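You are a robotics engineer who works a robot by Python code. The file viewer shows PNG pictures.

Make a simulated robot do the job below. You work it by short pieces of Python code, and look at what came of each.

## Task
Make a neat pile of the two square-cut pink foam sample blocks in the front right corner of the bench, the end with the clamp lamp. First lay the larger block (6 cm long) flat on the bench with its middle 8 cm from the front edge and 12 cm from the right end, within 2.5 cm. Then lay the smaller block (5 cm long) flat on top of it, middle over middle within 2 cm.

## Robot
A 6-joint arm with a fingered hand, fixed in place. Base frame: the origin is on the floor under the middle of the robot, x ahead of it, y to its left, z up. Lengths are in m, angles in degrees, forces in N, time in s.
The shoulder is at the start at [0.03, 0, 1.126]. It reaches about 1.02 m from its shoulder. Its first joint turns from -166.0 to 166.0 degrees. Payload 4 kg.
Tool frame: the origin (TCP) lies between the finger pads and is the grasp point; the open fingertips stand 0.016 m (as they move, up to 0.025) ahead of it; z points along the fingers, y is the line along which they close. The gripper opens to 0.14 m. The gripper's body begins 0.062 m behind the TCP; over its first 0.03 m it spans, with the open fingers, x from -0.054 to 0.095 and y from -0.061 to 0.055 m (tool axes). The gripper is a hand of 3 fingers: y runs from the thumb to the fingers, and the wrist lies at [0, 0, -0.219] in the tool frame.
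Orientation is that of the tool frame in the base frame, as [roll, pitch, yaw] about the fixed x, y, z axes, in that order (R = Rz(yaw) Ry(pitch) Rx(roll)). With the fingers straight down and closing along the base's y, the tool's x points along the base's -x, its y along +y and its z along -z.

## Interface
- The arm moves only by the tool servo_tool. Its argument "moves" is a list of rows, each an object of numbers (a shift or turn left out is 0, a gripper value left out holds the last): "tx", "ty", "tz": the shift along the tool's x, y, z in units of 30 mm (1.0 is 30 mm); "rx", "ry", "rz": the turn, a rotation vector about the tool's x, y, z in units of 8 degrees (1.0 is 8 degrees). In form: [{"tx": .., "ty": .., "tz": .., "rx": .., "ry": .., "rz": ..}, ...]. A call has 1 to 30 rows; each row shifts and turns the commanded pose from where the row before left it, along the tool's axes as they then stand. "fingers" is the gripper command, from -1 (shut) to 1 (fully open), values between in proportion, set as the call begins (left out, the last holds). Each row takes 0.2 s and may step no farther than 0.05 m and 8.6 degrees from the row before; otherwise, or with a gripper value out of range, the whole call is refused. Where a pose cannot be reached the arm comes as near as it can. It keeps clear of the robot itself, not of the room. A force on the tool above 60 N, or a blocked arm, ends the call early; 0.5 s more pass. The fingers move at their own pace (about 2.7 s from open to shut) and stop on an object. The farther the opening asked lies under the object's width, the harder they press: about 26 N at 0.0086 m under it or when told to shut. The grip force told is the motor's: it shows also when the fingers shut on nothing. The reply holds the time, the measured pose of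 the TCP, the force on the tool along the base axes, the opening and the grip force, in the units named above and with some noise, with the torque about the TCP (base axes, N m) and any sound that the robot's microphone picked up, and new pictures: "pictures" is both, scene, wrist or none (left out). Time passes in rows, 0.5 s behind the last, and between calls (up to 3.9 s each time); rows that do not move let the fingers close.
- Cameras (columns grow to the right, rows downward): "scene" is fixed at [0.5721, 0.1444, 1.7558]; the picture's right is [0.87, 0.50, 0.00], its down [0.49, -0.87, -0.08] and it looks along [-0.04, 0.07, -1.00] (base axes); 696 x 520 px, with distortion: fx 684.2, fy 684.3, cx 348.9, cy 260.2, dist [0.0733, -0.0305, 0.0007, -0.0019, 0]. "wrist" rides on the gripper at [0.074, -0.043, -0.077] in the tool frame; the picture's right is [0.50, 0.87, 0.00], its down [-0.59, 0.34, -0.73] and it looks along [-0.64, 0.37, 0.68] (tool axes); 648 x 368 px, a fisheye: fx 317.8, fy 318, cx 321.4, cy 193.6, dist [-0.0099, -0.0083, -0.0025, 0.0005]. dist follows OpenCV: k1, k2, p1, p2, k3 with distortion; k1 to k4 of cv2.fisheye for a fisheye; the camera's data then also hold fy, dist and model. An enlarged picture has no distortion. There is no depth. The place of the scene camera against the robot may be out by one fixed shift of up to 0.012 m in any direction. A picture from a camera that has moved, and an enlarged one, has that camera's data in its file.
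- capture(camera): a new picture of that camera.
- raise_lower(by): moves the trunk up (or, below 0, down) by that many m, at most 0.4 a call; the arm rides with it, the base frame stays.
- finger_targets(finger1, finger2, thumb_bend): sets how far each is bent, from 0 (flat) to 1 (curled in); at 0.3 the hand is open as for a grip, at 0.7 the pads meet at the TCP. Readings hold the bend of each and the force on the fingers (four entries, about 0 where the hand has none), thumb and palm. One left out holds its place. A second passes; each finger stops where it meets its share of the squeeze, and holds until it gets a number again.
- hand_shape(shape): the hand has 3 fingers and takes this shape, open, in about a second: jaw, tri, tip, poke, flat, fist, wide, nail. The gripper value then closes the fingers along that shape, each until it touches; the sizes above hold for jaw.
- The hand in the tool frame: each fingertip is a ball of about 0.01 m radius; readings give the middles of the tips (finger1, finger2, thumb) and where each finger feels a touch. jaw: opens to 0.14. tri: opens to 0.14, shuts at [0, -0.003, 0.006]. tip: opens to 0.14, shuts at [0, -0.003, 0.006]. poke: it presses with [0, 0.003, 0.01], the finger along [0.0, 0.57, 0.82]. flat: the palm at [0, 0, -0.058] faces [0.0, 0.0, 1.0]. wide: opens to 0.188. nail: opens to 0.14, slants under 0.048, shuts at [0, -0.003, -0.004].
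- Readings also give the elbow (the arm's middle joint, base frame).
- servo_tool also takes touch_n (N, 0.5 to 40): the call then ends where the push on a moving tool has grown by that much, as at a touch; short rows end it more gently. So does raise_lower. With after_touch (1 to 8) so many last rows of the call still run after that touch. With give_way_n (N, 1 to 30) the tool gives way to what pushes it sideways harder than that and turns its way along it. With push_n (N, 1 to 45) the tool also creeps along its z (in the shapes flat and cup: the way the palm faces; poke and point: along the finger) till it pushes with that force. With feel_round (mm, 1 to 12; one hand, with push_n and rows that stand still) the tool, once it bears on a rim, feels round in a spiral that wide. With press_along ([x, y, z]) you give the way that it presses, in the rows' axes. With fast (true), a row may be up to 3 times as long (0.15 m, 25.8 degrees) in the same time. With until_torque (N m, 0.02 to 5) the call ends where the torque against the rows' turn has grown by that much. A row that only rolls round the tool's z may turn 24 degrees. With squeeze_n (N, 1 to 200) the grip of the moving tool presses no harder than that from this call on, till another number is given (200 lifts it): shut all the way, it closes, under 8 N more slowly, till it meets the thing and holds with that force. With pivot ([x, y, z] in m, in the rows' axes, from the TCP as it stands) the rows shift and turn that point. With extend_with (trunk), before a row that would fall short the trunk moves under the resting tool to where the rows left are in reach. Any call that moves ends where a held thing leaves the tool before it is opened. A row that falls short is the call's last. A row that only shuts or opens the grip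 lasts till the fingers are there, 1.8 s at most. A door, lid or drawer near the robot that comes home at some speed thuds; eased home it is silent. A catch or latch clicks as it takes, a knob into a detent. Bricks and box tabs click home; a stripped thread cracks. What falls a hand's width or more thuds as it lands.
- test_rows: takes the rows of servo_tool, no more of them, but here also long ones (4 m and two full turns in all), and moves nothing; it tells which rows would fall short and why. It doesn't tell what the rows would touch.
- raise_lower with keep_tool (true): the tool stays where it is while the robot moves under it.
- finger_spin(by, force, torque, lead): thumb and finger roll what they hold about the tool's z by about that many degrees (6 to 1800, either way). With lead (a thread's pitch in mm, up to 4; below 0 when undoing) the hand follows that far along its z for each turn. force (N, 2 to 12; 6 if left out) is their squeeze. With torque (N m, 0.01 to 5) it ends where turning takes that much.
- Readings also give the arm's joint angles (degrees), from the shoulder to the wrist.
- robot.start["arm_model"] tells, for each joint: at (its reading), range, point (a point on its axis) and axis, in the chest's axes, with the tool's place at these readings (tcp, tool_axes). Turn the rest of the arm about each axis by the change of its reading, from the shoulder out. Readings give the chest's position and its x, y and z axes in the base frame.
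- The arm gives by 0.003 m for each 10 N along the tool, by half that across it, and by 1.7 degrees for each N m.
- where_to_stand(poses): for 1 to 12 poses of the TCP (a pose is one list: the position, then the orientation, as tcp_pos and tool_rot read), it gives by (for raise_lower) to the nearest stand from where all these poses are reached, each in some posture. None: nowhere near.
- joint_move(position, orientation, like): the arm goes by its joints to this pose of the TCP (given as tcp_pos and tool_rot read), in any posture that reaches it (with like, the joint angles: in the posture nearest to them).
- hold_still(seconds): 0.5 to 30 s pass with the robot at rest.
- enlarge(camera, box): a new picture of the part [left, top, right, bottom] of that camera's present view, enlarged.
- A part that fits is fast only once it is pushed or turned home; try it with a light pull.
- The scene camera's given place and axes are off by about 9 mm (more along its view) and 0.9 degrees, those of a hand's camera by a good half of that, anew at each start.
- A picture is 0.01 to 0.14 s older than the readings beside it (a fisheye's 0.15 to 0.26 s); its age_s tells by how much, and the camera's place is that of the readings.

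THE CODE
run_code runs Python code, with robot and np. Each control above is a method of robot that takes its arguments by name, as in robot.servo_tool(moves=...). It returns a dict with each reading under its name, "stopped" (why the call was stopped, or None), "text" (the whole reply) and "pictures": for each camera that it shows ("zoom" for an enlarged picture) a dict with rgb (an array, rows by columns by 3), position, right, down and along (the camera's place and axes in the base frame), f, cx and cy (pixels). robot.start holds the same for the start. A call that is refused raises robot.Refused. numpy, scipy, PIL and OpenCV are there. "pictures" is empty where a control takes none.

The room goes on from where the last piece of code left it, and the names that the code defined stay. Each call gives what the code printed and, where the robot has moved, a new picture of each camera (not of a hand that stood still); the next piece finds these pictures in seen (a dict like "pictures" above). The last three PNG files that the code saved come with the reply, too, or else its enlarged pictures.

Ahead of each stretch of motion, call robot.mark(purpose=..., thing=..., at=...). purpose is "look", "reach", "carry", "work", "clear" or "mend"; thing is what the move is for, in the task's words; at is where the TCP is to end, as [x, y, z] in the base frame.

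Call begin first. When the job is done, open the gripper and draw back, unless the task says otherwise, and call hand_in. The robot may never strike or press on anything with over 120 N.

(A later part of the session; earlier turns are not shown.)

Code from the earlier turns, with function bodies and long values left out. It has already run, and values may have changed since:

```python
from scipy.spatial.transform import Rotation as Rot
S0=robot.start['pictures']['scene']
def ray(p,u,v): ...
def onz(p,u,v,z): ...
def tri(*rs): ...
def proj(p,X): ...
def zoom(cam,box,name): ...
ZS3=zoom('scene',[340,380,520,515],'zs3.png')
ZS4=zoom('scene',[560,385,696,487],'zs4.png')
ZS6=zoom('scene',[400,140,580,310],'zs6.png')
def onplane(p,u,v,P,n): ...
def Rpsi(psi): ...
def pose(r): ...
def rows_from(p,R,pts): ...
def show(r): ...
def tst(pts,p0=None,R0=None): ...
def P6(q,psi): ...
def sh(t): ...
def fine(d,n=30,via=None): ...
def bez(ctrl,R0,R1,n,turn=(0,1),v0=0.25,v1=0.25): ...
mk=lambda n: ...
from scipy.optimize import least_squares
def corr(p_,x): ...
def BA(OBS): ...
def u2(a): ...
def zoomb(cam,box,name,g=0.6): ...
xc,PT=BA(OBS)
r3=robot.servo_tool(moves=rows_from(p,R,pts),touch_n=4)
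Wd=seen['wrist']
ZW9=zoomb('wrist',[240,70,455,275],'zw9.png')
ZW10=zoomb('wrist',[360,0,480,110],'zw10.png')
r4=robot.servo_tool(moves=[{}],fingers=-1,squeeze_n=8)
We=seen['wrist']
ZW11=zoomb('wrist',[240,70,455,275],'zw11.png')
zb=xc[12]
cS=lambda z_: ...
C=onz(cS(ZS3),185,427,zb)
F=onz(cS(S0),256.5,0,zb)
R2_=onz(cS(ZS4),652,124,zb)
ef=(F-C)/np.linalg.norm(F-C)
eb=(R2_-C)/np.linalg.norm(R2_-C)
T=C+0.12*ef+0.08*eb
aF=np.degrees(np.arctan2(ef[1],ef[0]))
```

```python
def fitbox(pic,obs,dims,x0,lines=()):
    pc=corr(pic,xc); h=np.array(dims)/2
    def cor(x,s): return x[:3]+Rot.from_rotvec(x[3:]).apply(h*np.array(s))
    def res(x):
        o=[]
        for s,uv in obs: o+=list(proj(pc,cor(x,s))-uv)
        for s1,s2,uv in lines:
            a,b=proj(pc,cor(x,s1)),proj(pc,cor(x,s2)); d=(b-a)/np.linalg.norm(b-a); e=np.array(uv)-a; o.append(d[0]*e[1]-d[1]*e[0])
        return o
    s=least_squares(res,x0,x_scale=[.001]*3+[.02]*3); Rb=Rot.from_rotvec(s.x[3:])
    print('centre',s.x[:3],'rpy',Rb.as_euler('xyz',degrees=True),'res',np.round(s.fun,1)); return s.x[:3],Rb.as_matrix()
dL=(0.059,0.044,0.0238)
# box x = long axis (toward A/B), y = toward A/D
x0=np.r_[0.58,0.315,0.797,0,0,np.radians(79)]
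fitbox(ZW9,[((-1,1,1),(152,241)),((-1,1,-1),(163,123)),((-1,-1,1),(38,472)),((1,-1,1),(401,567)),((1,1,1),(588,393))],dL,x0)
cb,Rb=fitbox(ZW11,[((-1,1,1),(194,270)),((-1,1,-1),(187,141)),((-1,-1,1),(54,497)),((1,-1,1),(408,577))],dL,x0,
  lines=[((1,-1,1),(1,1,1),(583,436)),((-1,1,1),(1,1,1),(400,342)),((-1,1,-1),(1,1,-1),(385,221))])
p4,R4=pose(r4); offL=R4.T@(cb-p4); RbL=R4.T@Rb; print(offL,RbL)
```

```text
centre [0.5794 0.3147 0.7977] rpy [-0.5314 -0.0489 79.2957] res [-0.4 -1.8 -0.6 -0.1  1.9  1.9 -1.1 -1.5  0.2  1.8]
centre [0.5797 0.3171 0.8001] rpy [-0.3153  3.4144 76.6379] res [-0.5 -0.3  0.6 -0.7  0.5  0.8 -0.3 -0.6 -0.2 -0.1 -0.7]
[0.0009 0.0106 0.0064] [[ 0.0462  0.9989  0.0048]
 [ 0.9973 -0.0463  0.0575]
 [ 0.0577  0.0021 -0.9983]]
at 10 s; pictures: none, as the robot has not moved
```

```python
Rdes=Rot.from_euler('z',aF,degrees=True).as_matrix()
RtL=Rdes@RbL.T; pL=T+[0,0,dL[2]/2]-RtL@offL; print(pL,Rot.from_matrix(RtL).as_euler('xyz',degrees=True))
Hh=pL+[0,0,0.014]
pts=bez([p4,p4+[-0.005,-0.002,0.075],[0.575,0.27,0.885],[0.67,0.12,0.875],pL+[0,0,0.06],Hh],R4,RtL,14,turn=(0.2,0.9))
jar=np.array([0.707,0.318]); cup=np.array([0.645,0.382])
for q,Q in pts:
    k=q+Q@np.array([-0.056,0.0325,-0.03]); print(q,'knuckle',k,round(np.linalg.norm(k[:2]-jar)-.034-.015,3),round(np.linalg.norm(k[:2]-cup)-.029-.015,3))
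t=tst(pts,p4,R4); print(t)
if 'every row' in t:
    robot.mark(purpose='carry',thing='larger pink foam block',at=[float(v) for v in pL])
    r5=robot.servo_tool(moves=rows_from(p4,R4,pts))
    print(r5['text'])
```

```text
[0.7251 0.0915 0.8031] [ 176.7038   -0.2724 -137.5408]
[0.577  0.3062 0.8159] knuckle [0.6397 0.3221 0.846 ] 0.018 0.016
[0.5765 0.3036 0.8315] knuckle [0.6392 0.3195 0.8617] 0.019 0.019
[0.5783 0.2944 0.8504] knuckle [0.641  0.3103 0.8805] 0.017 0.028
[0.5861 0.2749 0.8644] knuckle [0.6483 0.2925 0.8946] 0.015 0.046
[0.5989 0.2501 0.8713] knuckle [0.6584 0.2753 0.9014] 0.016 0.063
[0.6146 0.2236 0.8737] knuckle [0.6702 0.2565 0.9039] 0.023 0.084
[0.6321 0.1968 0.8734] knuckle [0.6826 0.2371 0.9037] 0.035 0.106
[0.6507 0.1709 0.871 ] knuckle [0.6951 0.2177 0.9015] 0.052 0.128
[0.6696 0.1468 0.8668] knuckle [0.7073 0.199  0.8975] 0.07 0.149
[0.688  0.1256 0.8606] knuckle [0.7188 0.1819 0.8917] 0.088 0.169
[0.7047 0.1083 0.852 ] knuckle [0.729  0.1676 0.8834] 0.103 0.186
[0.7177 0.0967 0.8401] knuckle [0.7384 0.1573 0.8716] 0.115 0.199
[0.7241 0.0921 0.8265] knuckle [0.7448 0.1527 0.858 ] 0.121 0.206
[0.7251 0.0915 0.8171] knuckle [0.7458 0.1521 0.8487] 0.121 0.207
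every row is in reach
time: 13.5
tcp_pos: [0.7264, 0.0922, 0.8178]
tool_rot: [176.6, 0.0, -137.4]
wrist_force: [-0.4, -0.4, 0.2]
torque: [0.01, -0.06, 0.03]
gripper_width: 0.041
grasp_force: 8.5
shape: jaw
bend: [0.57, 0.57, 0.62]
finger forces: [7.7, 7.3, 0.0, 0.0, 1.6, 0.0]
fingertips: [[0.0299, 0.0167, 0.005], [-0.0294, 0.0166, 0.0051], [-0.0002, -0.0217, 0.005]]
touch: [[0.0218, 0.0178, 0.0048], [-0.0232, 0.0166, 0.0051], [0.0, -0.0126, 0.0036]]
joint angles: [-6.6, 71.2, 0.0, 127.9, 2.7, 92.0, -125.9]
elbow: [0.3702, 0.0426, 1.2452]
joints allow a turn about the tool's z of: [290.0, -40.0]
trunk travel left (down, up): [-0.125, 0.465]
chest position: [0.0003, 0.0003, 1.1256]
chest axes: [[1.0, 0.0, -0.0003], [0.0, 1.0, 0.0], [0.0003, 0.0, 1.0]]
at 13 s; pictures: scene, wrist
```

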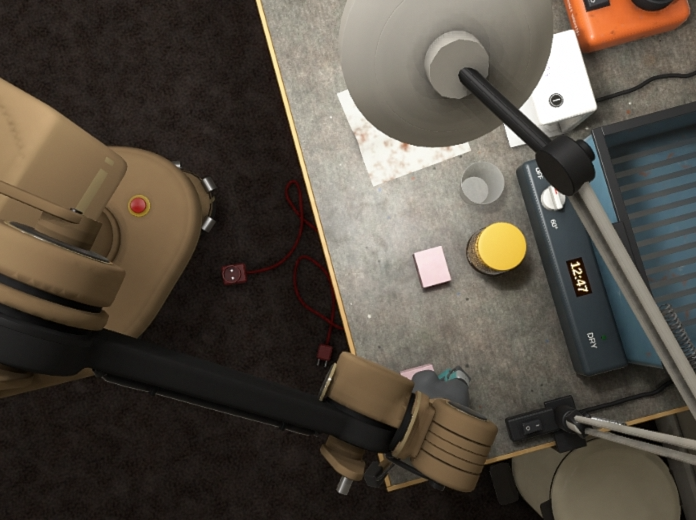

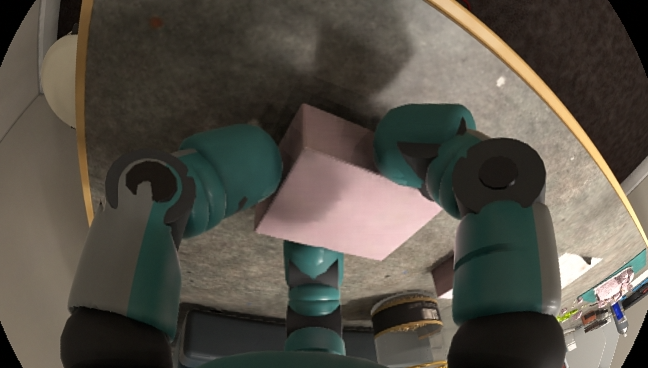

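```python
Wf=seen['wrist']; Wf['Rt']=pose(r5)[1]; p5,R5=pose(r5)
cW=corr(Wf,xc); cb=p5+R5@offL; print('block',cb,Rot.from_matrix(R5@RbL).as_euler('xyz',degrees=True))
rgb=Wf['rgb'].astype(int); wood=(rgb[...,0]-rgb[...,2]>45)&(rgb[...,0]>110)
for v in(30,60,100,140):
    us=np.where(wood[v])[0]; L=us[(us>72)&(us<100)]; Rr=us[(us>460)&(us<600)]
    out=[]
    if len(L): X=onz(cW,L.min()-.5,v,zb); out+=['right end',round(float((cb-X)@ef),4)]
    if len(Rr): X=onz(cW,Rr.max()+.5,v,zb); out+=['front',round(float((cb-X)@eb),4)]
    print(v,out)
for n,a,b in[('white',(ZS3,346,134),(501,81)),('orange',(ZS3,301,295),(156,23))]:
    print(n,onz(corr(a[0],xc),*a[1:],zb),onz(cW,*b,zb),tri(ray(corr(a[0],xc),*a[1:]),ray(cW,*b)))
```

```text
block [0.7183 0.0997 0.8121] [ -0.2769  -0.0911 135.2452]
30 ['front', 0.0789]
60 ['front', 0.079]
100 ['front', 0.0787]
140 ['front', 0.0786]
white [0.7445 0.0759 0.7855] [0.6428 0.0837 0.7855] (array([0.7077, 0.0574, 0.8568]), [0.033616097942937725, 0.03361609794293764])
orange [0.7586 0.0184 0.7855] [0.7631 0.0178 0.7855] (array([0.758 , 0.0182, 0.7933]), [0.0014106541924857252, 0.0014106541924858574])
at 13 s; pictures: none, as the robot has not moved
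```

```python
goal=pL+np.array([0.0008,0.0004,0])
zs=[0.813,0.809,0.806,0.804,0.8025,0.801,0.7995,0.798,0.7965]
pts=[(np.array([goal[0],goal[1],z]),R5) for z in zs]
robot.mark(purpose='carry',thing='larger pink foam block',at=[float(v) for v in goal])
r6=robot.servo_tool(moves=rows_from(p5,R5,pts),touch_n=2.0)
print(r6['text'])
```

```text
time: 15.2
tcp_pos: [0.7253, 0.0913, 0.8028]
tool_rot: [176.6, 0.0, -137.5]
wrist_force: [0.3, 0.4, 1.6]
torque: [0.01, -0.03, -0.01]
gripper_width: 0.0412
grasp_force: 8.2
shape: jaw
bend: [0.57, 0.57, 0.62]
finger forces: [6.6, 7.2, 0.0, 0.0, 2.2, 0.0]
fingertips: [[0.0299, 0.0167, 0.005], [-0.0294, 0.0166, 0.0051], [-0.0002, -0.0217, 0.005]]
touch: [[0.0221, 0.0173, 0.0047], [-0.0237, 0.0168, 0.0056], [0.0001, -0.0124, 0.0038]]
joint angles: [-6.6, 72.8, 0.0, 129.0, 2.7, 92.0, -125.9]
elbow: [0.3737, 0.0386, 1.2336]
joints allow a turn about the tool's z of: [290.0, -40.0]
trunk travel left (down, up): [-0.125, 0.465]
chest position: [0.0004, 0.0004, 1.1256]
chest axes: [[1.0, 0.0, -0.0003], [0.0, 1.0, -0.0001], [0.0003, 0.0001, 1.0]]
stopped in row 6: the force on the tool changed by as much as was asked; the commanded pose now lies on the row's line, as far along as the tool got
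at 15 s; pictures: scene, wrist
```

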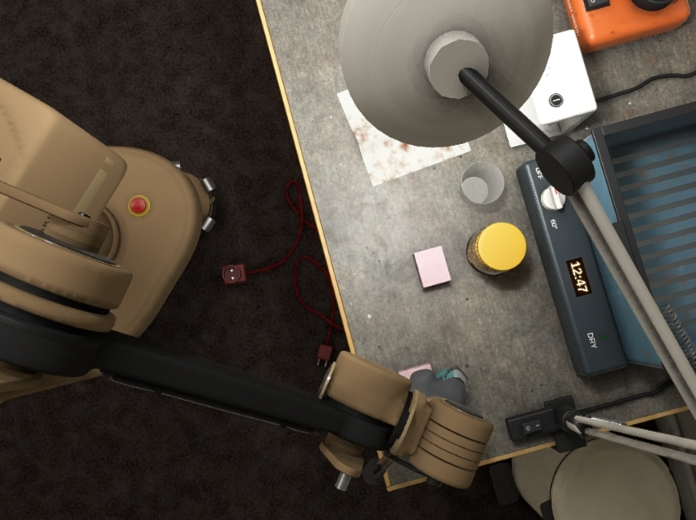

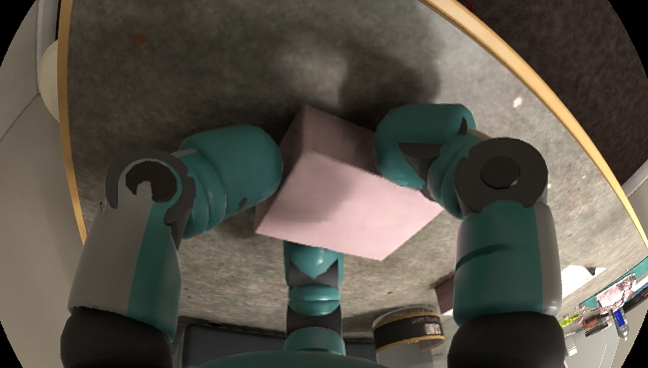

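```python
def rounded(P,rad):
    P=[np.array(q,float) for q in P]; out=[P[0]]
    for i in range(1,len(P)-1):
        a=P[i-1]-P[i]; b=P[i+1]-P[i]; ra,rb=rad[i-1]
        A=P[i]+a/np.linalg.norm(a)*ra; B=P[i]+b/np.linalg.norm(b)*rb
        out+=[(1-t)**2*A+2*t*(1-t)*P[i]+t*t*B for t in np.linspace(0,1,40)]
    return np.array(out+[P[-1]])
def along(B,R0,R1,n,turn=(0,1),v0=0.25,v1=0.25):
    L=np.r_[0,np.cumsum(np.linalg.norm(np.diff(B,axis=0),axis=1))]; w=Rot.from_matrix(R0.T@R1).as_rotvec(); pts=[]
    for k in range(1,n+1):
        u=k/n; s=(3*u*u-2*u**3)+v0*(u**3-2*u*u+u)+v1*(u**3-u*u)
        a=np.clip((u-turn[0])/(turn[1]-turn[0]),0,1)
        pts.append((np.array([np.interp(s*L[-1],L,B[:,j]) for j in range(3)]),R0@Rot.from_rotvec(w*a).as_matrix()))
    return pts
p6,R6=pose(r6); cLplaced=p6+R6@offL; print('large placed',cLplaced)
cSm=np.array([PT[k] for k in 'abcd']).mean(0)
G2=cSm-0.0155*u2(45.2); G2[2]=0.8062; Rg2=Rpsi(45.2); print(G2)
ps=p6+[0,0,0.0015]
B=rounded([ps,[p6[0],p6[1],0.862],[G2[0],G2[1],0.862],G2],[(0.03,0.05),(0.05,0.028)])
pts=[(p6+[0,0,0.0005],R6),(p6+[0,0,0.001],R6),(ps,R6)]+along(B,R6,Rg2,20,turn=(0.2,0.75),v0=0.3,v1=0.2)
for q,Q in pts:
    cl=[]
    for d in([-0.866,.5,0],[.866,.5,0]):
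        k=q+Q@(np.array(d)*0.066); cl+=[round(float(np.linalg.norm(k[:2]-jar))-.034-.016,3),round(float(np.linalg.norm(k[:2]-cup))-.029-.016,3)]
    print(q,round(float(np.degrees(np.arctan2(Q[1,1],Q[0,1]))),1),cl)
rows=rows_from(p6,R6,pts); print(max(np.linalg.norm([w['rx'],w['ry'],w['rz']])*8 for w in rows))
print(tst(pts,p6,R6))
```

```text
large placed [0.7172 0.0988 0.7971]
[0.6344 0.2436 0.8062]
[0.7253 0.0913 0.8033] 132.5 [0.118, 0.204, 0.195, 0.26]
[0.7253 0.0913 0.8038] 132.5 [0.118, 0.204, 0.195, 0.26]
[0.7253 0.0913 0.8043] 132.5 [0.118, 0.204, 0.195, 0.26]
[0.7253 0.0913 0.8096] 132.5 [0.118, 0.204, 0.195, 0.26]
[0.7253 0.0913 0.8176] 132.5 [0.118, 0.204, 0.195, 0.26]
[0.7253 0.0913 0.8278] 132.5 [0.118, 0.204, 0.195, 0.26]
[0.7248 0.0922 0.84  ] 132.5 [0.117, 0.203, 0.195, 0.26]
[0.721  0.0985 0.8516] 124.6 [0.115, 0.202, 0.181, 0.244]
[0.7141 0.1101 0.8586] 116.6 [0.109, 0.196, 0.162, 0.223]
[0.7058 0.124  0.8615] 108.7 [0.1, 0.188, 0.143, 0.2]
[0.6969 0.1389 0.862 ] 100.7 [0.092, 0.18, 0.123, 0.177]
[0.6878 0.1542 0.862 ] 92.8 [0.083, 0.171, 0.105, 0.153]
[0.6785 0.1697 0.862 ] 84.9 [0.075, 0.162, 0.088, 0.131]
[0.6693 0.1851 0.862 ] 76.9 [0.066, 0.153, 0.073, 0.109]
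[0.6603 0.2003 0.862 ] 69.0 [0.059, 0.144, 0.06, 0.088]
[0.6516 0.2148 0.8611] 61.1 [0.052, 0.136, 0.051, 0.069]
[0.6436 0.2282 0.8575] 53.1 [0.048, 0.129, 0.044, 0.052]
[0.6373 0.2388 0.8496] 45.2 [0.046, 0.125, 0.038, 0.038]
[0.6346 0.2434 0.8377] 45.2 [0.042, 0.119, 0.04, 0.035]
[0.6344 0.2436 0.8264] 45.2 [0.042, 0.119, 0.041, 0.035]
[0.6344 0.2436 0.8171] 45.2 [0.042, 0.119, 0.041, 0.035]
[0.6344 0.2436 0.8103] 45.2 [0.042, 0.119, 0.041, 0.035]
[0.6344 0.2436 0.8062] 45.2 [0.042, 0.119, 0.041, 0.035]
7.941168918779093
every row is in reach
at 15 s; pictures: scene, wrist
```

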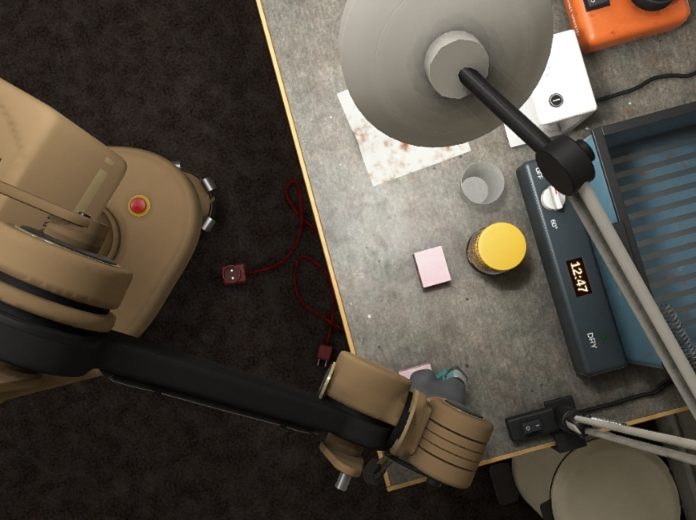

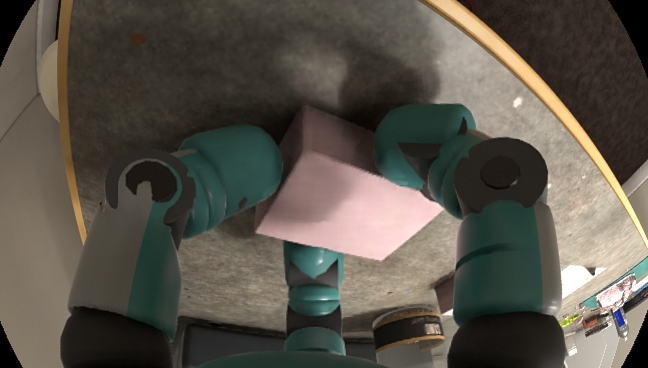

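```python
robot.mark(purpose='clear',thing='larger pink foam block',at=[float(v) for v in p6+[0,0,0.002]])
ra=robot.servo_tool(moves=rows_from(p6,R6,[(p6+[0,0,0.0005],R6),(p6+[0,0,0.0015],R6)]),fingers=0.14)
print(ra['stopped'],ra['gripper_width'],ra['finger forces'],ra['wrist_force'],ra['tcp_pos'])
if ra['gripper_width']>0.055 and not ra['stopped']:
    robot.mark(purpose='reach',thing='smaller pink foam block',at=[float(v) for v in G2])
    r7=robot.servo_tool(moves=rows_from(ps,R6,pts[3:]))
    print(r7['text'])
```

```text
None 0.0805 [0.1, 0.0, 0.0, 0.1, 0.0, 0.0] [-0.3, -0.2, -0.4] [0.7244, 0.0899, 0.8033]
time: 21.7
tcp_pos: [0.6346, 0.2443, 0.8162]
tool_rot: [178.7, -1.9, 134.8]
wrist_force: [3.0, 3.4, 32.4]
torque: [1.5, 0.35, -0.18]
gripper_width: 0.0804
grasp_force: 0.1
shape: jaw
bend: [0.49, 0.47, 0.47]
finger forces: [32.1, 0.0, 0.0, 0.0, 0.0, 0.0]
fingertips: [[0.0422, 0.0248, 0.003], [-0.0442, 0.0256, 0.005], [-0.0001, -0.0504, 0.005]]
touch: [[0.0407, 0.023, 0.0135], -, -]
joint angles: [-21.2, 63.9, 0.0, 138.3, 2.4, 89.7, -23.7]
elbow: [0.3345, 0.1161, 1.2862]
joints allow a turn about the tool's z of: [190.0, -140.0]
trunk travel left (down, up): [-0.125, 0.465]
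chest position: [-0.0017, 0.0007, 1.1245]
chest axes: [[1.0, 0.0, 0.0017], [0.0, 1.0, 0.0006], [-0.0017, -0.0006, 1.0]]
at 22 s; pictures: scene, wrist
```

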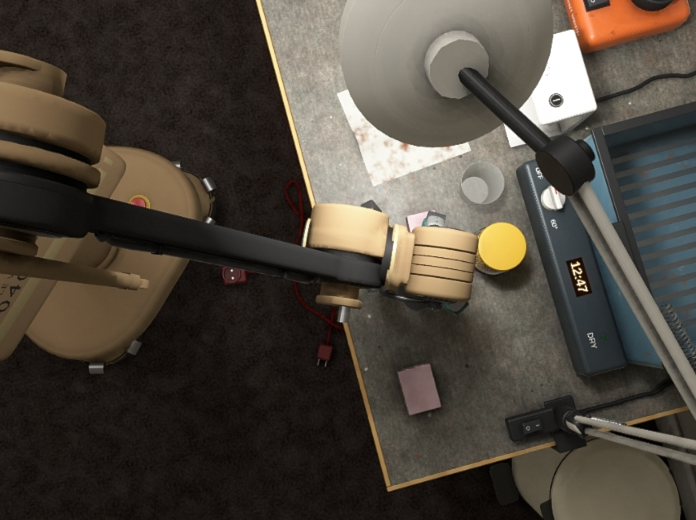

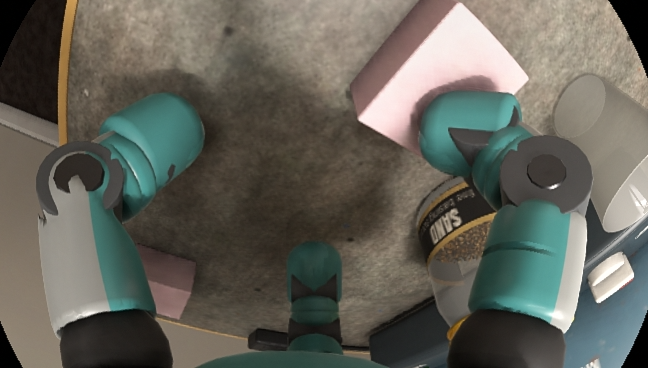

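```python
Wg=seen['wrist']; Wg['Rt']=pose(r7)[1]; p7,R7=pose(r7)
ZW12=zoomb('wrist',[335,0,545,185],'zw12.png',g=0.9); ZW12['Rt']=Wg['Rt']
ZS8=zoom('scene',[360,150,540,300],'zs8.png')
ZS9=zoom('scene',[340,345,520,500],'zs9.png')
for w in rows_from(ps,R6,pts[3:]): print({k:round(v,2) for k,v in w.items()})
print(ra['text'])
```

```text
zw12.png 643.7 -27.8 625.0
zs8.png (517, 696, 3) {'position': array([0.5721, 0.1444, 1.7558]), 'right': array([0.8688, 0.4951, 0.    ]), 'down': array([ 0.4935, -0.8659, -0.0819]), 'along': array([-0.0406,  0.0712, -0.9966]), 'f': 2362.3, 'cx': 0.1, 'cy': 379.7, 'age_s': 0.076}
zs9.png (517, 696, 3) {'position': array([0.5721, 0.1444, 1.7558]), 'right': array([0.8688, 0.4951, 0.    ]), 'down': array([ 0.4935, -0.8659, -0.0819]), 'along': array([-0.0406,  0.0712, -0.9966]), 'f': 2309.3, 'cx': 75.2, 'cy': -284.7, 'age_s': 0.076}
{'tx': 0.0, 'ty': 0.01, 'tz': -0.18, 'rx': 0.0, 'ry': 0.0, 'rz': 0.0}
{'tx': 0.0, 'ty': 0.02, 'tz': -0.26, 'rx': 0.0, 'ry': 0.0, 'rz': 0.0}
{'tx': 0.0, 'ty': 0.02, 'tz': -0.34, 'rx': 0.0, 'ry': 0.0, 'rz': 0.0}
{'tx': -0.01, 'ty': 0.06, 'tz': -0.4, 'rx': 0.0, 'ry': 0.0, 'rz': 0.0}
{'tx': -0.05, 'ty': 0.26, 'tz': -0.37, 'rx': 0.03, 'ry': -0.03, 'rz': 0.99}
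{'tx': -0.03, 'ty': 0.46, 'tz': -0.21, 'rx': 0.03, 'ry': -0.03, 'rz': 0.99}
{'tx': 0.04, 'ty': 0.54, 'tz': -0.07, 'rx': 0.03, 'ry': -0.03, 'rz': 0.99}
{'tx': 0.12, 'ty': 0.56, 'tz': 0.01, 'rx': 0.03, 'ry': -0.03, 'rz': 0.99}
{'tx': 0.2, 'ty': 0.56, 'tz': 0.02, 'rx': 0.03, 'ry': -0.03, 'rz': 0.99}
{'tx': 0.28, 'ty': 0.53, 'tz': 0.02, 'rx': 0.03, 'ry': -0.03, 'rz': 0.99}
{'tx': 0.35, 'ty': 0.49, 'tz': 0.02, 'rx': 0.03, 'ry': -0.03, 'rz': 0.99}
{'tx': 0.41, 'ty': 0.42, 'tz': 0.01, 'rx': 0.03, 'ry': -0.03, 'rz': 0.99}
{'tx': 0.44, 'ty': 0.35, 'tz': 0.04, 'rx': 0.03, 'ry': -0.03, 'rz': 0.99}
{'tx': 0.45, 'ty': 0.26, 'tz': 0.13, 'rx': 0.03, 'ry': -0.03, 'rz': 0.99}
{'tx': 0.38, 'ty': 0.15, 'tz': 0.26, 'rx': 0.03, 'ry': -0.03, 'rz': 0.99}
{'tx': 0.17, 'ty': 0.04, 'tz': 0.4, 'rx': 0.0, 'ry': 0.0, 'rz': 0.0}
{'tx': 0.01, 'ty': 0.0, 'tz': 0.38, 'rx': 0.0, 'ry': 0.0, 'rz': 0.0}
{'tx': 0.0, 'ty': -0.0, 'tz': 0.31, 'rx': 0.0, 'ry': 0.0, 'rz': 0.0}
{'tx': 0.0, 'ty': -0.0, 'tz': 0.23, 'rx': 0.0, 'ry': 0.0, 'rz': 0.0}
{'tx': 0.0, 'ty': -0.0, 'tz': 0.14, 'rx': 0.0, 'ry': 0.0, 'rz': 0.0}
time: 17.2
tcp_pos: [0.7244, 0.0899, 0.8033]
tool_rot: [176.7, 0.1, -137.4]
wrist_force: [-0.3, -0.2, -0.4]
torque: [0.0, -0.02, 0.02]
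gripper_width: 0.0805
grasp_force: 0.1
shape: jaw
bend: [0.47, 0.47, 0.47]
finger forces: [0.1, 0.0, 0.0, 0.1, 0.0, 0.0]
fingertips: [[0.0435, 0.0265, 0.0051], [-0.0439, 0.0256, 0.005], [-0.0001, -0.0504, 0.005]]
joint angles: [-6.5, 72.6, 0.0, 129.1, 2.7, 92.0, -126.0]
elbow: [0.3761, 0.041, 1.2331]
joints allow a turn about the tool's z of: [290.0, -40.0]
trunk travel left (down, up): [-0.125, 0.465]
chest position: [0.0003, 0.0004, 1.1256]
chest axes: [[1.0, 0.0, -0.0003], [0.0, 1.0, -0.0001], [0.0003, 0.0001, 1.0]]
at 22 s; pictures: zw12.png, zs8.png, zs9.png
```

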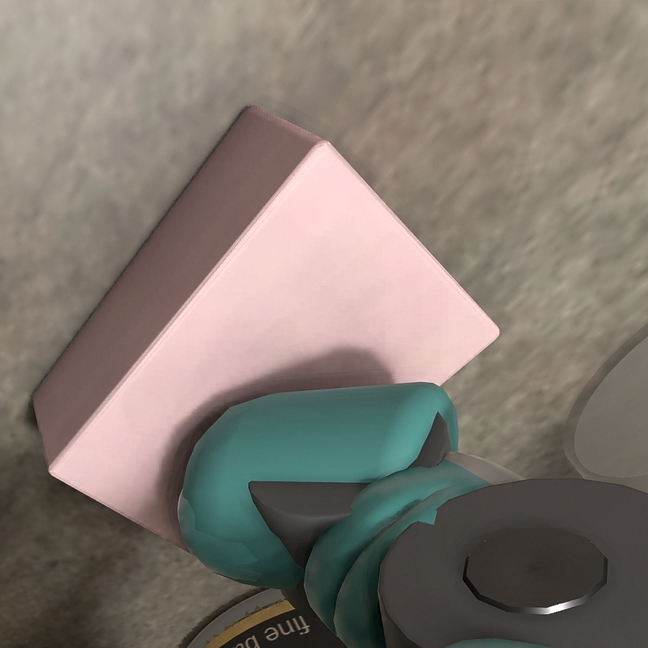

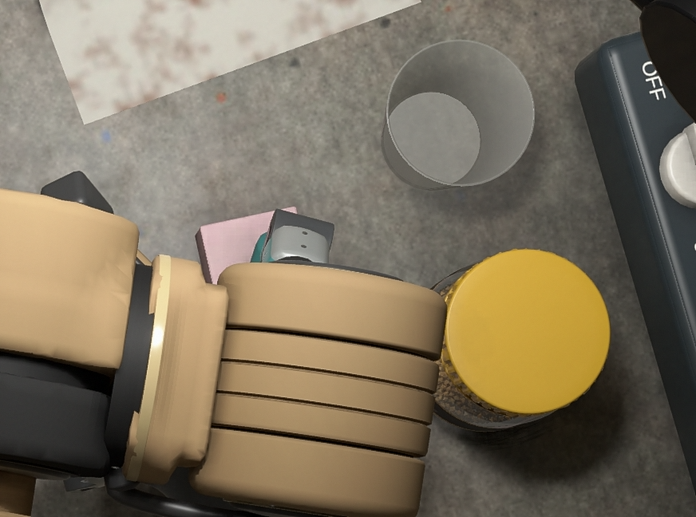

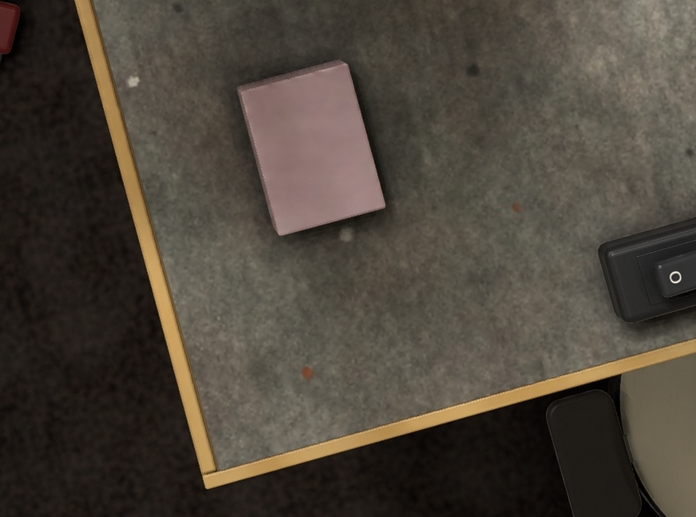

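```python
dS=(0.049,0.0391,0.0238)
# box x toward 135 deg, y toward 225 deg (the robot's side)
cs,Rs=fitbox(ZW12,[((1,1,1),(326,140)),((1,1,-1),(252,103)),((-1,1,1),(48,472)),((-1,1,-1),(33,400)),((1,-1,1),(501,333))],dS,np.r_[0.611,0.295,0.797,0,0,np.radians(135)])
a_=onz(cS(ZS8),201,227,xc[14]); b_=onz(cS(ZS8),296,207,xc[14]); print(a_,b_,np.degrees(np.arctan2(*(b_-a_)[[1,0]])),(a_+b_)/2-0.0245*u2(135))
print('cup',onz(cS(ZS8),434,135,zb),'jar',onz(cS(ZS8),528,332,zb+0.076), 'before',onz(cS(ZS6),303,153,zb),onz(cS(ZS6),388,322,zb+0.076))
bl=np.array([onz(cS(ZS9),*q,xc[13]) for q in[(241,91),(347,65),(385,208),(279,236)]]); cLs=bl.mean(0)
print('large',cLs,(cLs-C)@eb,(cLs-C)@ef,[round(float(np.degrees(np.arctan2(*(bl[(i+1)%4]-bl[i])[[1,0]]))),1) for i in range(4)])
```

```text
centre [0.6078 0.2955 0.7986] rpy [  0.0018  -0.2385 131.8208] res [ 0.  -0.  -1.5  1.   1.1  0.1 -1.1 -2.2  1.3  0.6]
[0.5801 0.2983 0.8093] [0.6092 0.3246 0.8093] 42.02281765307484 [0.612  0.2941 0.8093]
cup [0.6447 0.3841 0.7855] jar [0.7072 0.3169 0.8615] before [0.6455 0.3826 0.7855] [0.7077 0.3178 0.8615]
large [0.7124 0.0998 0.8093] 0.07757890172391353 0.12396902307982202 [43.7, -45.4, -135.4, 134.6]
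at 22 s; pictures: none, as the robot has not moved
```

```python
G3=np.array([0.6085,0.2952,0])-0.0155*u2(41.9); G3[2]=0.8062; Rg3=Rpsi(41.9)
H3=G3.copy(); H3[2]=0.840
B=rounded([G2,[G2[0],G2[1],0.848],[G3[0],G3[1],0.848],H3],[(0.014,0.02),(0.015,0.007)])
pts=along(B,Rg2,Rg3,8,turn=(0.4,0.9),v0=0.7,v1=0.3)
for q,_ in pts: print(q)
robot.mark(purpose='mend',thing='smaller pink foam block',at=[float(v) for v in H3])
r8=robot.servo_tool(moves=rows_from(G2,Rg2,pts))
print(r8['text'])
```

```text
[0.6344 0.2436 0.8163]
[0.6344 0.2436 0.8292]
[0.6323 0.2459 0.8429]
[0.623  0.2562 0.8479]
[0.6133 0.2669 0.848 ]
[0.6047 0.2763 0.8479]
[0.5984 0.2833 0.8453]
[0.597  0.2848 0.84  ]
time: 23.7
tcp_pos: [0.5954, 0.2834, 0.8392]
tool_rot: [-180.0, 0.3, 132.2]
wrist_force: [-0.2, -0.4, -0.1]
torque: [-0.02, -0.01, 0.02]
gripper_width: 0.0802
grasp_force: 0.0
shape: jaw
bend: [0.47, 0.47, 0.47]
finger forces: [0.1, 0.0, 0.0, 0.0, 0.0, 0.0]
fingertips: [[0.043, 0.0252, 0.0057], [-0.0442, 0.0256, 0.005], [-0.0001, -0.0504, 0.005]]
joint angles: [-26.7, 59.1, 0.0, 139.1, -0.3, 90.0, -15.5]
elbow: [0.3069, 0.14, 1.3109]
joints allow a turn about the tool's z of: [180.0, -150.0]
trunk travel left (down, up): [-0.125, 0.465]
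chest position: [-0.0004, 0.0004, 1.1263]
chest axes: [[1.0, 0.0, -0.0003], [0.0, 1.0, -0.0003], [0.0003, 0.0003, 1.0]]
at 24 s; pictures: scene, wrist
```

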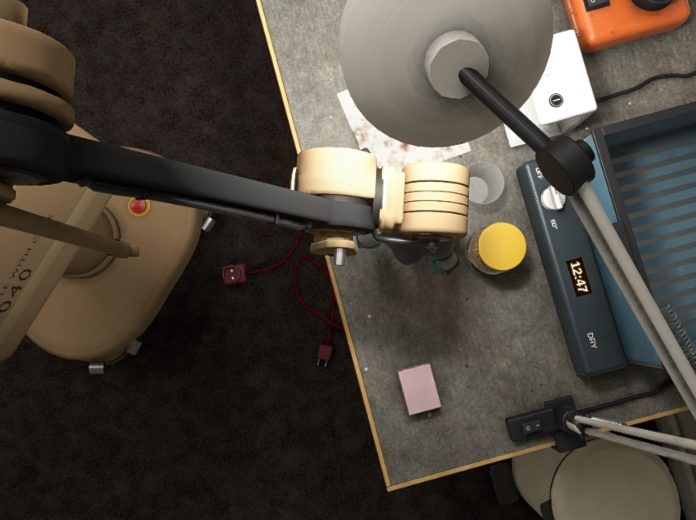

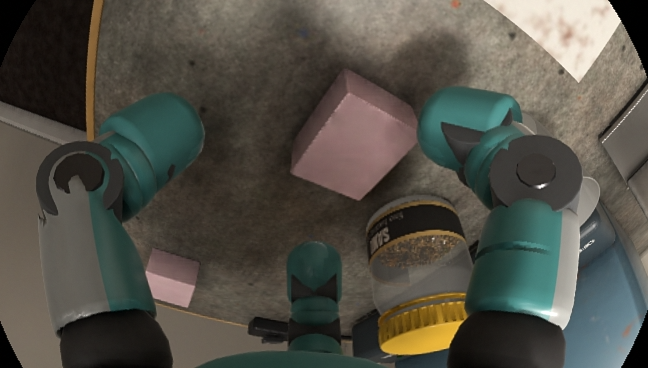

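```python
Wh=seen['wrist']; Wh['Rt']=pose(r8)[1]; p8,R8=pose(r8)
ZW13=zoomb('wrist',[275,55,435,215],'zw13.png',g=0.8); ZW13['Rt']=Wh['Rt']
for s in [(1,1,1),(1,1,-1),(-1,1,1),(-1,1,-1),(1,-1,1),(-1,-1,1)]:
    print(s,proj(corr(ZW13,xc),cs+Rs@(np.array(s)*np.array(dS)/2)))
```

```text
zw13.png 1153.8 182.4 566.4
(1, 1, 1) [277.6247 199.0664]
(1, 1, -1) [265.0758  90.5654]
(-1, 1, 1) [ 63.4771 499.6999]
(-1, 1, -1) [ 74.3033 382.3512]
(1, -1, 1) [563.107  356.6978]
(-1, -1, 1) [313.7256 599.8275]
at 24 s; pictures: zw13.png
```

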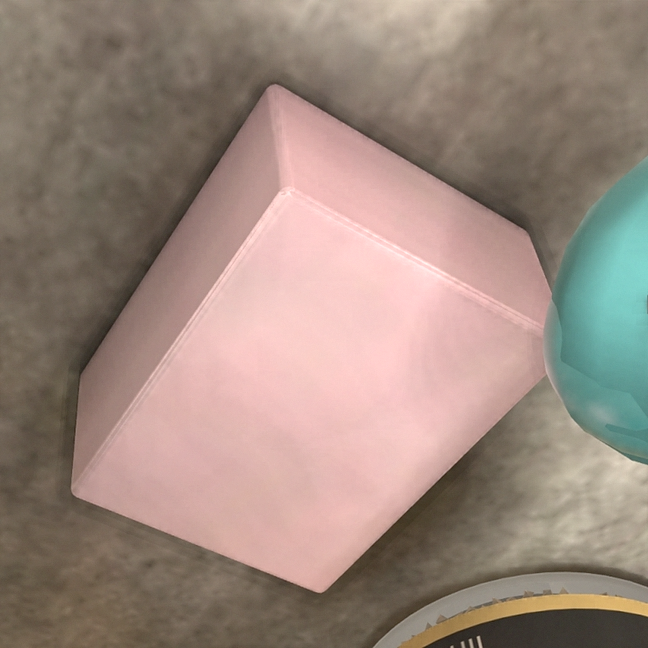

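```python
cs,Rs=fitbox(ZW13,[((1,1,1),(287,189)),((1,1,-1),(273,83)),((-1,1,1),(70,493)),((-1,1,-1),(80,376)),((-1,-1,1),(322,594)),((1,-1,-1),(528,232))],dS,np.r_[cs,0,0,np.radians(132)])
ang=Rot.from_matrix(Rs).as_euler('xyz',degrees=True)[2]-90
G3=cs-0.0150*u2(ang); G3[2]=0.8055; Rg3=Rpsi(ang); print(G3,ang)
pts=bez([p8,[G3[0],G3[1],0.83],G3],R8,Rg3,6,v0=0.8,v1=0.4)
robot.mark(purpose='reach',thing='smaller pink foam block',at=[float(v) for v in G3])
r9=robot.servo_tool(moves=rows_from(p8,R8,pts),touch_n=3)
print(r9['text'])
```

```text
centre [0.6072 0.2966 0.7982] rpy [  0.2021  -0.1148 131.924 ] res [-0.   0.1 -0.6 -1.5  0.9  0.5  0.3  0.4 -0.7 -0.6  0.1  1.2]
[0.5961 0.2866 0.8055] 41.923963088891014
time: 25.5
tcp_pos: [0.5976, 0.2889, 0.8054]
tool_rot: [180.0, -0.4, 131.7]
wrist_force: [0.2, -0.1, -0.1]
torque: [-0.03, 0.02, 0.0]
gripper_width: 0.0803
grasp_force: 0.1
shape: jaw
bend: [0.47, 0.47, 0.47]
finger forces: [0.1, 0.1, 0.0, 0.1, 0.1, 0.0]
fingertips: [[0.043, 0.0252, 0.0057], [-0.0442, 0.0256, 0.005], [-0.0001, -0.0504, 0.005]]
joint angles: [-26.8, 63.6, 0.0, 141.3, 0.2, 90.1, -14.9]
elbow: [0.3184, 0.1446, 1.2893]
joints allow a turn about the tool's z of: [180.0, -150.0]
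trunk travel left (down, up): [-0.125, 0.465]
chest position: [-0.0004, 0.0003, 1.1263]
chest axes: [[1.0, 0.0, -0.0004], [0.0, 1.0, -0.0002], [0.0004, 0.0002, 1.0]]
at 26 s; pictures: scene, wrist
```

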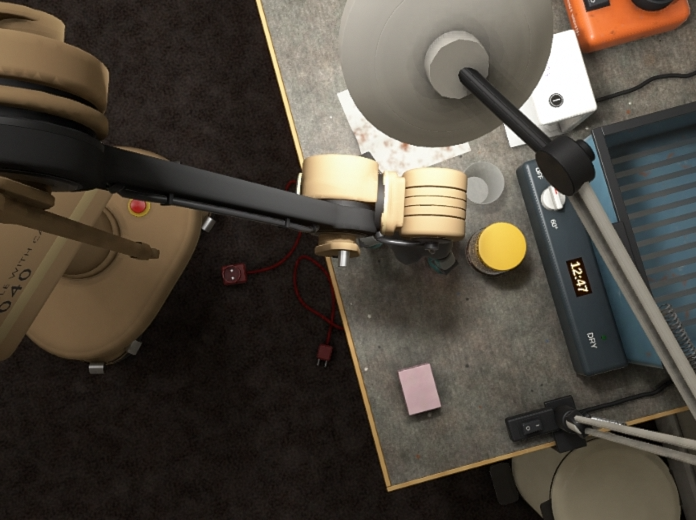

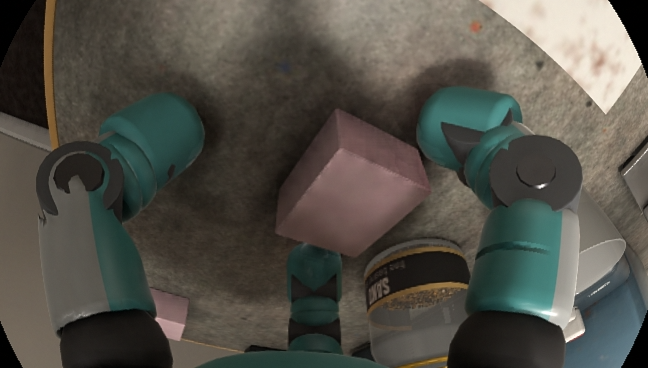

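```python
r10=robot.servo_tool(moves=[{}],fingers=-1,squeeze_n=8)
print(r10['text'])
```

```text
time: 29.0
tcp_pos: [0.5977, 0.2889, 0.8056]
tool_rot: [180.0, -0.4, 131.7]
wrist_force: [0.5, -0.3, 0.2]
mean force: [-0.13, 0.07, 0.22]
torque: [0.0, -0.04, 0.04]
gripper_width: 0.0301
grasp_force: 7.7
shape: jaw
bend: [0.56, 0.53, 0.69]
finger forces: [6.4, 6.2, 0.0, 0.1, 4.0, 0.0]
fingertips: [[0.0304, 0.0176, 0.0052], [-0.0355, 0.0201, 0.0046], [-0.0002, -0.0084, 0.0025]]
touch: [[0.0233, 0.0186, 0.0049], [-0.0273, 0.0198, 0.0047], [0.0001, 0.0004, 0.0041]]
joint angles: [-26.8, 63.6, 0.0, 141.3, 0.2, 90.0, -14.9]
elbow: [0.3184, 0.1446, 1.2893]
joints allow a turn about the tool's z of: [180.0, -150.0]
trunk travel left (down, up): [-0.125, 0.465]
chest position: [-0.0005, 0.0003, 1.1263]
chest axes: [[1.0, 0.0, -0.0003], [0.0, 1.0, -0.0002], [0.0003, 0.0002, 1.0]]
at 29 s; pictures: scene, wrist
```

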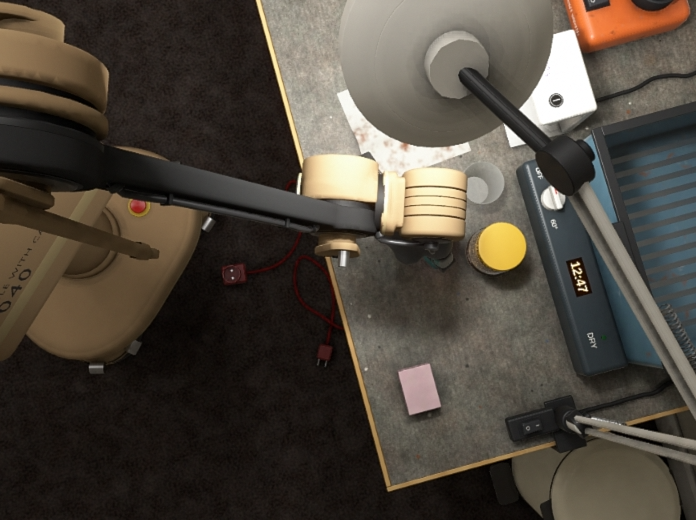

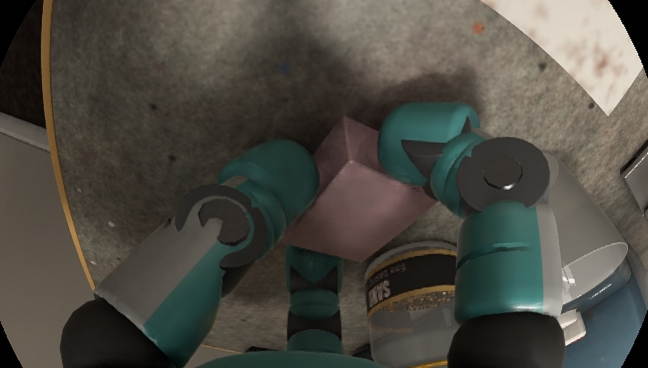

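```python
Wi=seen['wrist']; Wi['Rt']=pose(r10)[1]; p10,R10=pose(r10)
ZW14=zoomb('wrist',[275,105,445,275],'zw14.png',g=0.8); ZW14['Rt']=Wi['Rt']
ZS10=zoom('scene',[365,350,481,436],'zs10.png')
```

```text
zw14.png 1117.4 171.8 338.3
zs10.png (517, 696, 3) {'position': array([0.5721, 0.1444, 1.7558]), 'right': array([0.8688, 0.4951, 0.    ]), 'down': array([ 0.4935, -0.8659, -0.0819]), 'along': array([-0.0406,  0.0712, -0.9966]), 'f': 4117.0, 'cx': -96.8, 'cy': -536.8, 'age_s': 0.096}
at 29 s; pictures: zw14.png, zs10.png
```

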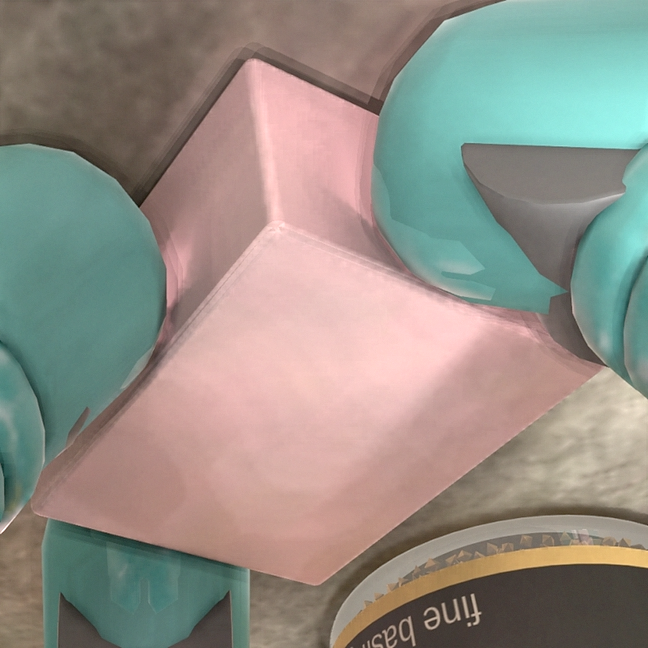

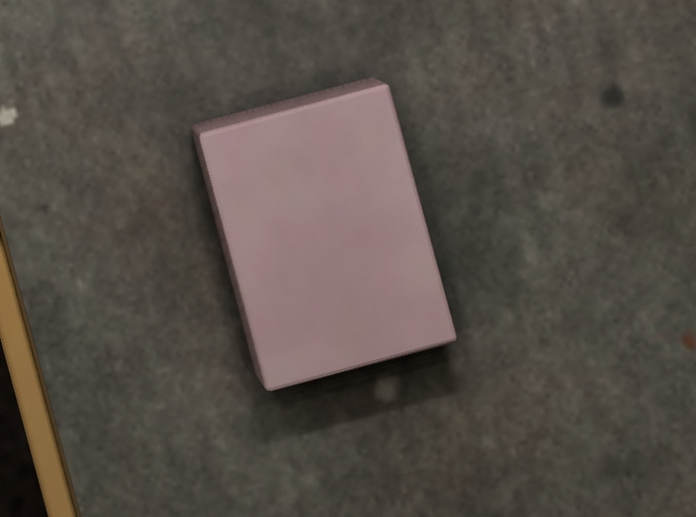

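```python
cs2,Rs2=fitbox(ZW14,[((1,1,1),(278,224)),((1,1,-1),(251,56)),((-1,1,1),(30,512)),((-1,-1,1),(319,586))],dS,np.r_[cs,0,0,np.radians(132)],
  lines=[((1,-1,1),(-1,-1,1),(600,371)),((1,1,-1),(1,-1,-1),(377,113)),((1,1,-1),(-1,1,-1),(140,207)),((1,1,1),(1,-1,1),(500,320))])
offS=R10.T@(cs2-p10); RbS=R10.T@Rs2; print(offS)
bl=np.array([onz(cS(ZS10),*q,xc[13]) for q in[(199,134),(389,84),(457,340),(268,391)]]); cLs=bl.mean(0)
print('large',cLs,(cLs-C)@eb,(cLs-C)@ef,[round(float(np.degrees(np.arctan2(*(bl[(i+1)%4]-bl[i])[[1,0]]))),1) for i in range(4)])
cT=np.r_[(cLs[:2]+cLplaced[:2])/2,0.8093+dS[2]/2]
RtS=Rot.from_euler('z',134.7,degrees=True).as_matrix()@RbS.T; pS=cT-RtS@offS; print(pS,Rot.from_matrix(RtS).as_euler('xyz',degrees=True))
Hs=pS+[0,0,0.018]
pts=bez([p10,p10+[-0.006,-0.002,0.075],[0.585,0.25,0.882],[0.66,0.12,0.878],pS+[0,0,0.05],Hs],R10,RtS,13,turn=(0.2,0.9))
for q,Q in pts:
    k=q+Q@np.array([-0.056,0.0325,-0.03]); print(q,'knuckle',k,round(np.linalg.norm(k[:2]-jar)-.034-.015,3))
t=tst(pts,p10,R10); print(t)
if 'every row' in t and abs(Rot.from_matrix(Rs2).as_euler('xyz',degrees=True)[:2]).max()<8:
    robot.mark(purpose='carry',thing='smaller pink foam block',at=[float(v) for v in pS])
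    r11=robot.servo_tool(moves=rows_from(p10,R10,pts))
    print(r11['text'])
```

```text
centre [0.6096 0.2978 0.8009] rpy [  2.4496  -0.9824 131.8371] res [-1.2  1.5  0.6 -0.9  0.1 -0.2 -1.3 -0.1  1.  -1.7  0.7  3.2]
[-0.0013  0.0148  0.0047]
large [0.7125 0.1002 0.8093] 0.07787672220669205 0.12410500455655106 [44.6, -45.4, -135.1, 134.9]
[0.7033 0.0899 0.8253] [177.5479   0.5761 134.5381]
[0.597  0.2884 0.8146] knuckle [0.6586 0.2681 0.8442] 0.021
[0.5957 0.286  0.8298] knuckle [0.6574 0.2657 0.8594] 0.023
[0.5954 0.2775 0.8484] knuckle [0.6571 0.2571 0.878 ] 0.03
[0.5995 0.2586 0.8635] knuckle [0.6611 0.2384 0.8932] 0.043
[0.6086 0.2338 0.8714] knuckle [0.6702 0.214  0.9015] 0.061
[0.6208 0.2074 0.875 ] knuckle [0.6824 0.1879 0.9054] 0.083
[0.6351 0.181  0.8759] knuckle [0.6966 0.162  0.9067] 0.107
[0.6504 0.156  0.8751] knuckle [0.7118 0.1373 0.9062] 0.132
[0.6659 0.1332 0.8727] knuckle [0.7273 0.1149 0.9042] 0.155
[0.6807 0.1138 0.8687] knuckle [0.742  0.0958 0.9004] 0.176
[0.6935 0.0991 0.8621] knuckle [0.7548 0.0813 0.894 ] 0.193
[0.7017 0.0912 0.852 ] knuckle [0.763  0.0734 0.8839] 0.202
[0.7033 0.0899 0.8433] knuckle [0.7646 0.0721 0.8752] 0.204
every row is in reach
time: 32.2
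tcp_pos: [0.7038, 0.0897, 0.8461]
tool_rot: [177.8, 0.6, 134.4]
wrist_force: [0.1, 0.6, 0.3]
torque: [0.03, -0.02, 0.01]
gripper_width: 0.0299
grasp_force: 7.8
shape: jaw
bend: [0.56, 0.53, 0.69]
finger forces: [6.9, 7.0, 0.0, 0.0, 2.8, 0.0]
fingertips: [[0.0304, 0.0176, 0.0052], [-0.0355, 0.0201, 0.0046], [-0.0006, -0.0081, 0.0048]]
touch: [[0.0228, 0.0182, 0.004], [-0.0276, 0.0211, 0.0045], [0.0005, 0.0002, 0.0036]]
joint angles: [-7.2, 62.9, 0.0, 132.6, 0.8, 88.0, -37.2]
elbow: [0.352, 0.0401, 1.2904]
joints allow a turn about the tool's z of: [210.0, -130.0]
trunk travel left (down, up): [-0.125, 0.465]
chest position: [-0.0005, 0.0002, 1.1263]
chest axes: [[1.0, 0.0, -0.0003], [0.0, 1.0, -0.0001], [0.0003, 0.0001, 1.0]]
at 32 s; pictures: scene, wrist
```

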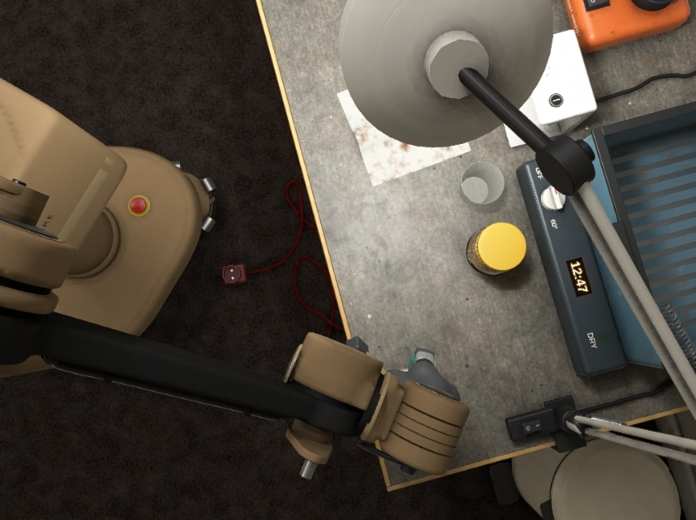

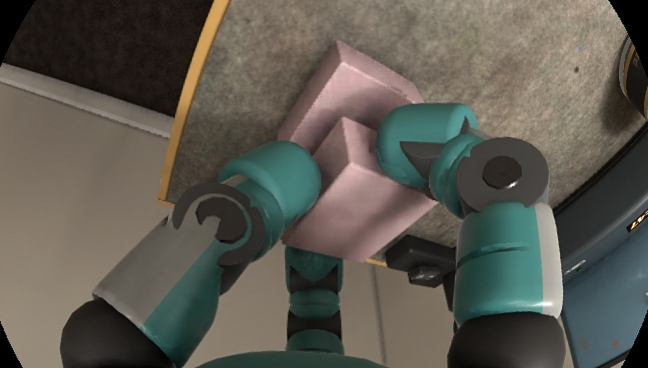

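```python
Wj=seen['wrist']; Wj['Rt']=pose(r11)[1]; p11,R11=pose(r11)
ZW15=zoomb('wrist',[270,25,430,165],'zw15.png',g=0.9); ZW15['Rt']=Wj['Rt']
ZW16=zoomb('wrist',[275,105,445,275],'zw16.png',g=0.9); ZW16['Rt']=Wj['Rt']
```

```text
zw15.png 1117.4 202.5 719.7
zw16.png 1117.4 171.8 338.3
at 32 s; pictures: zw15.png, zw16.png
```

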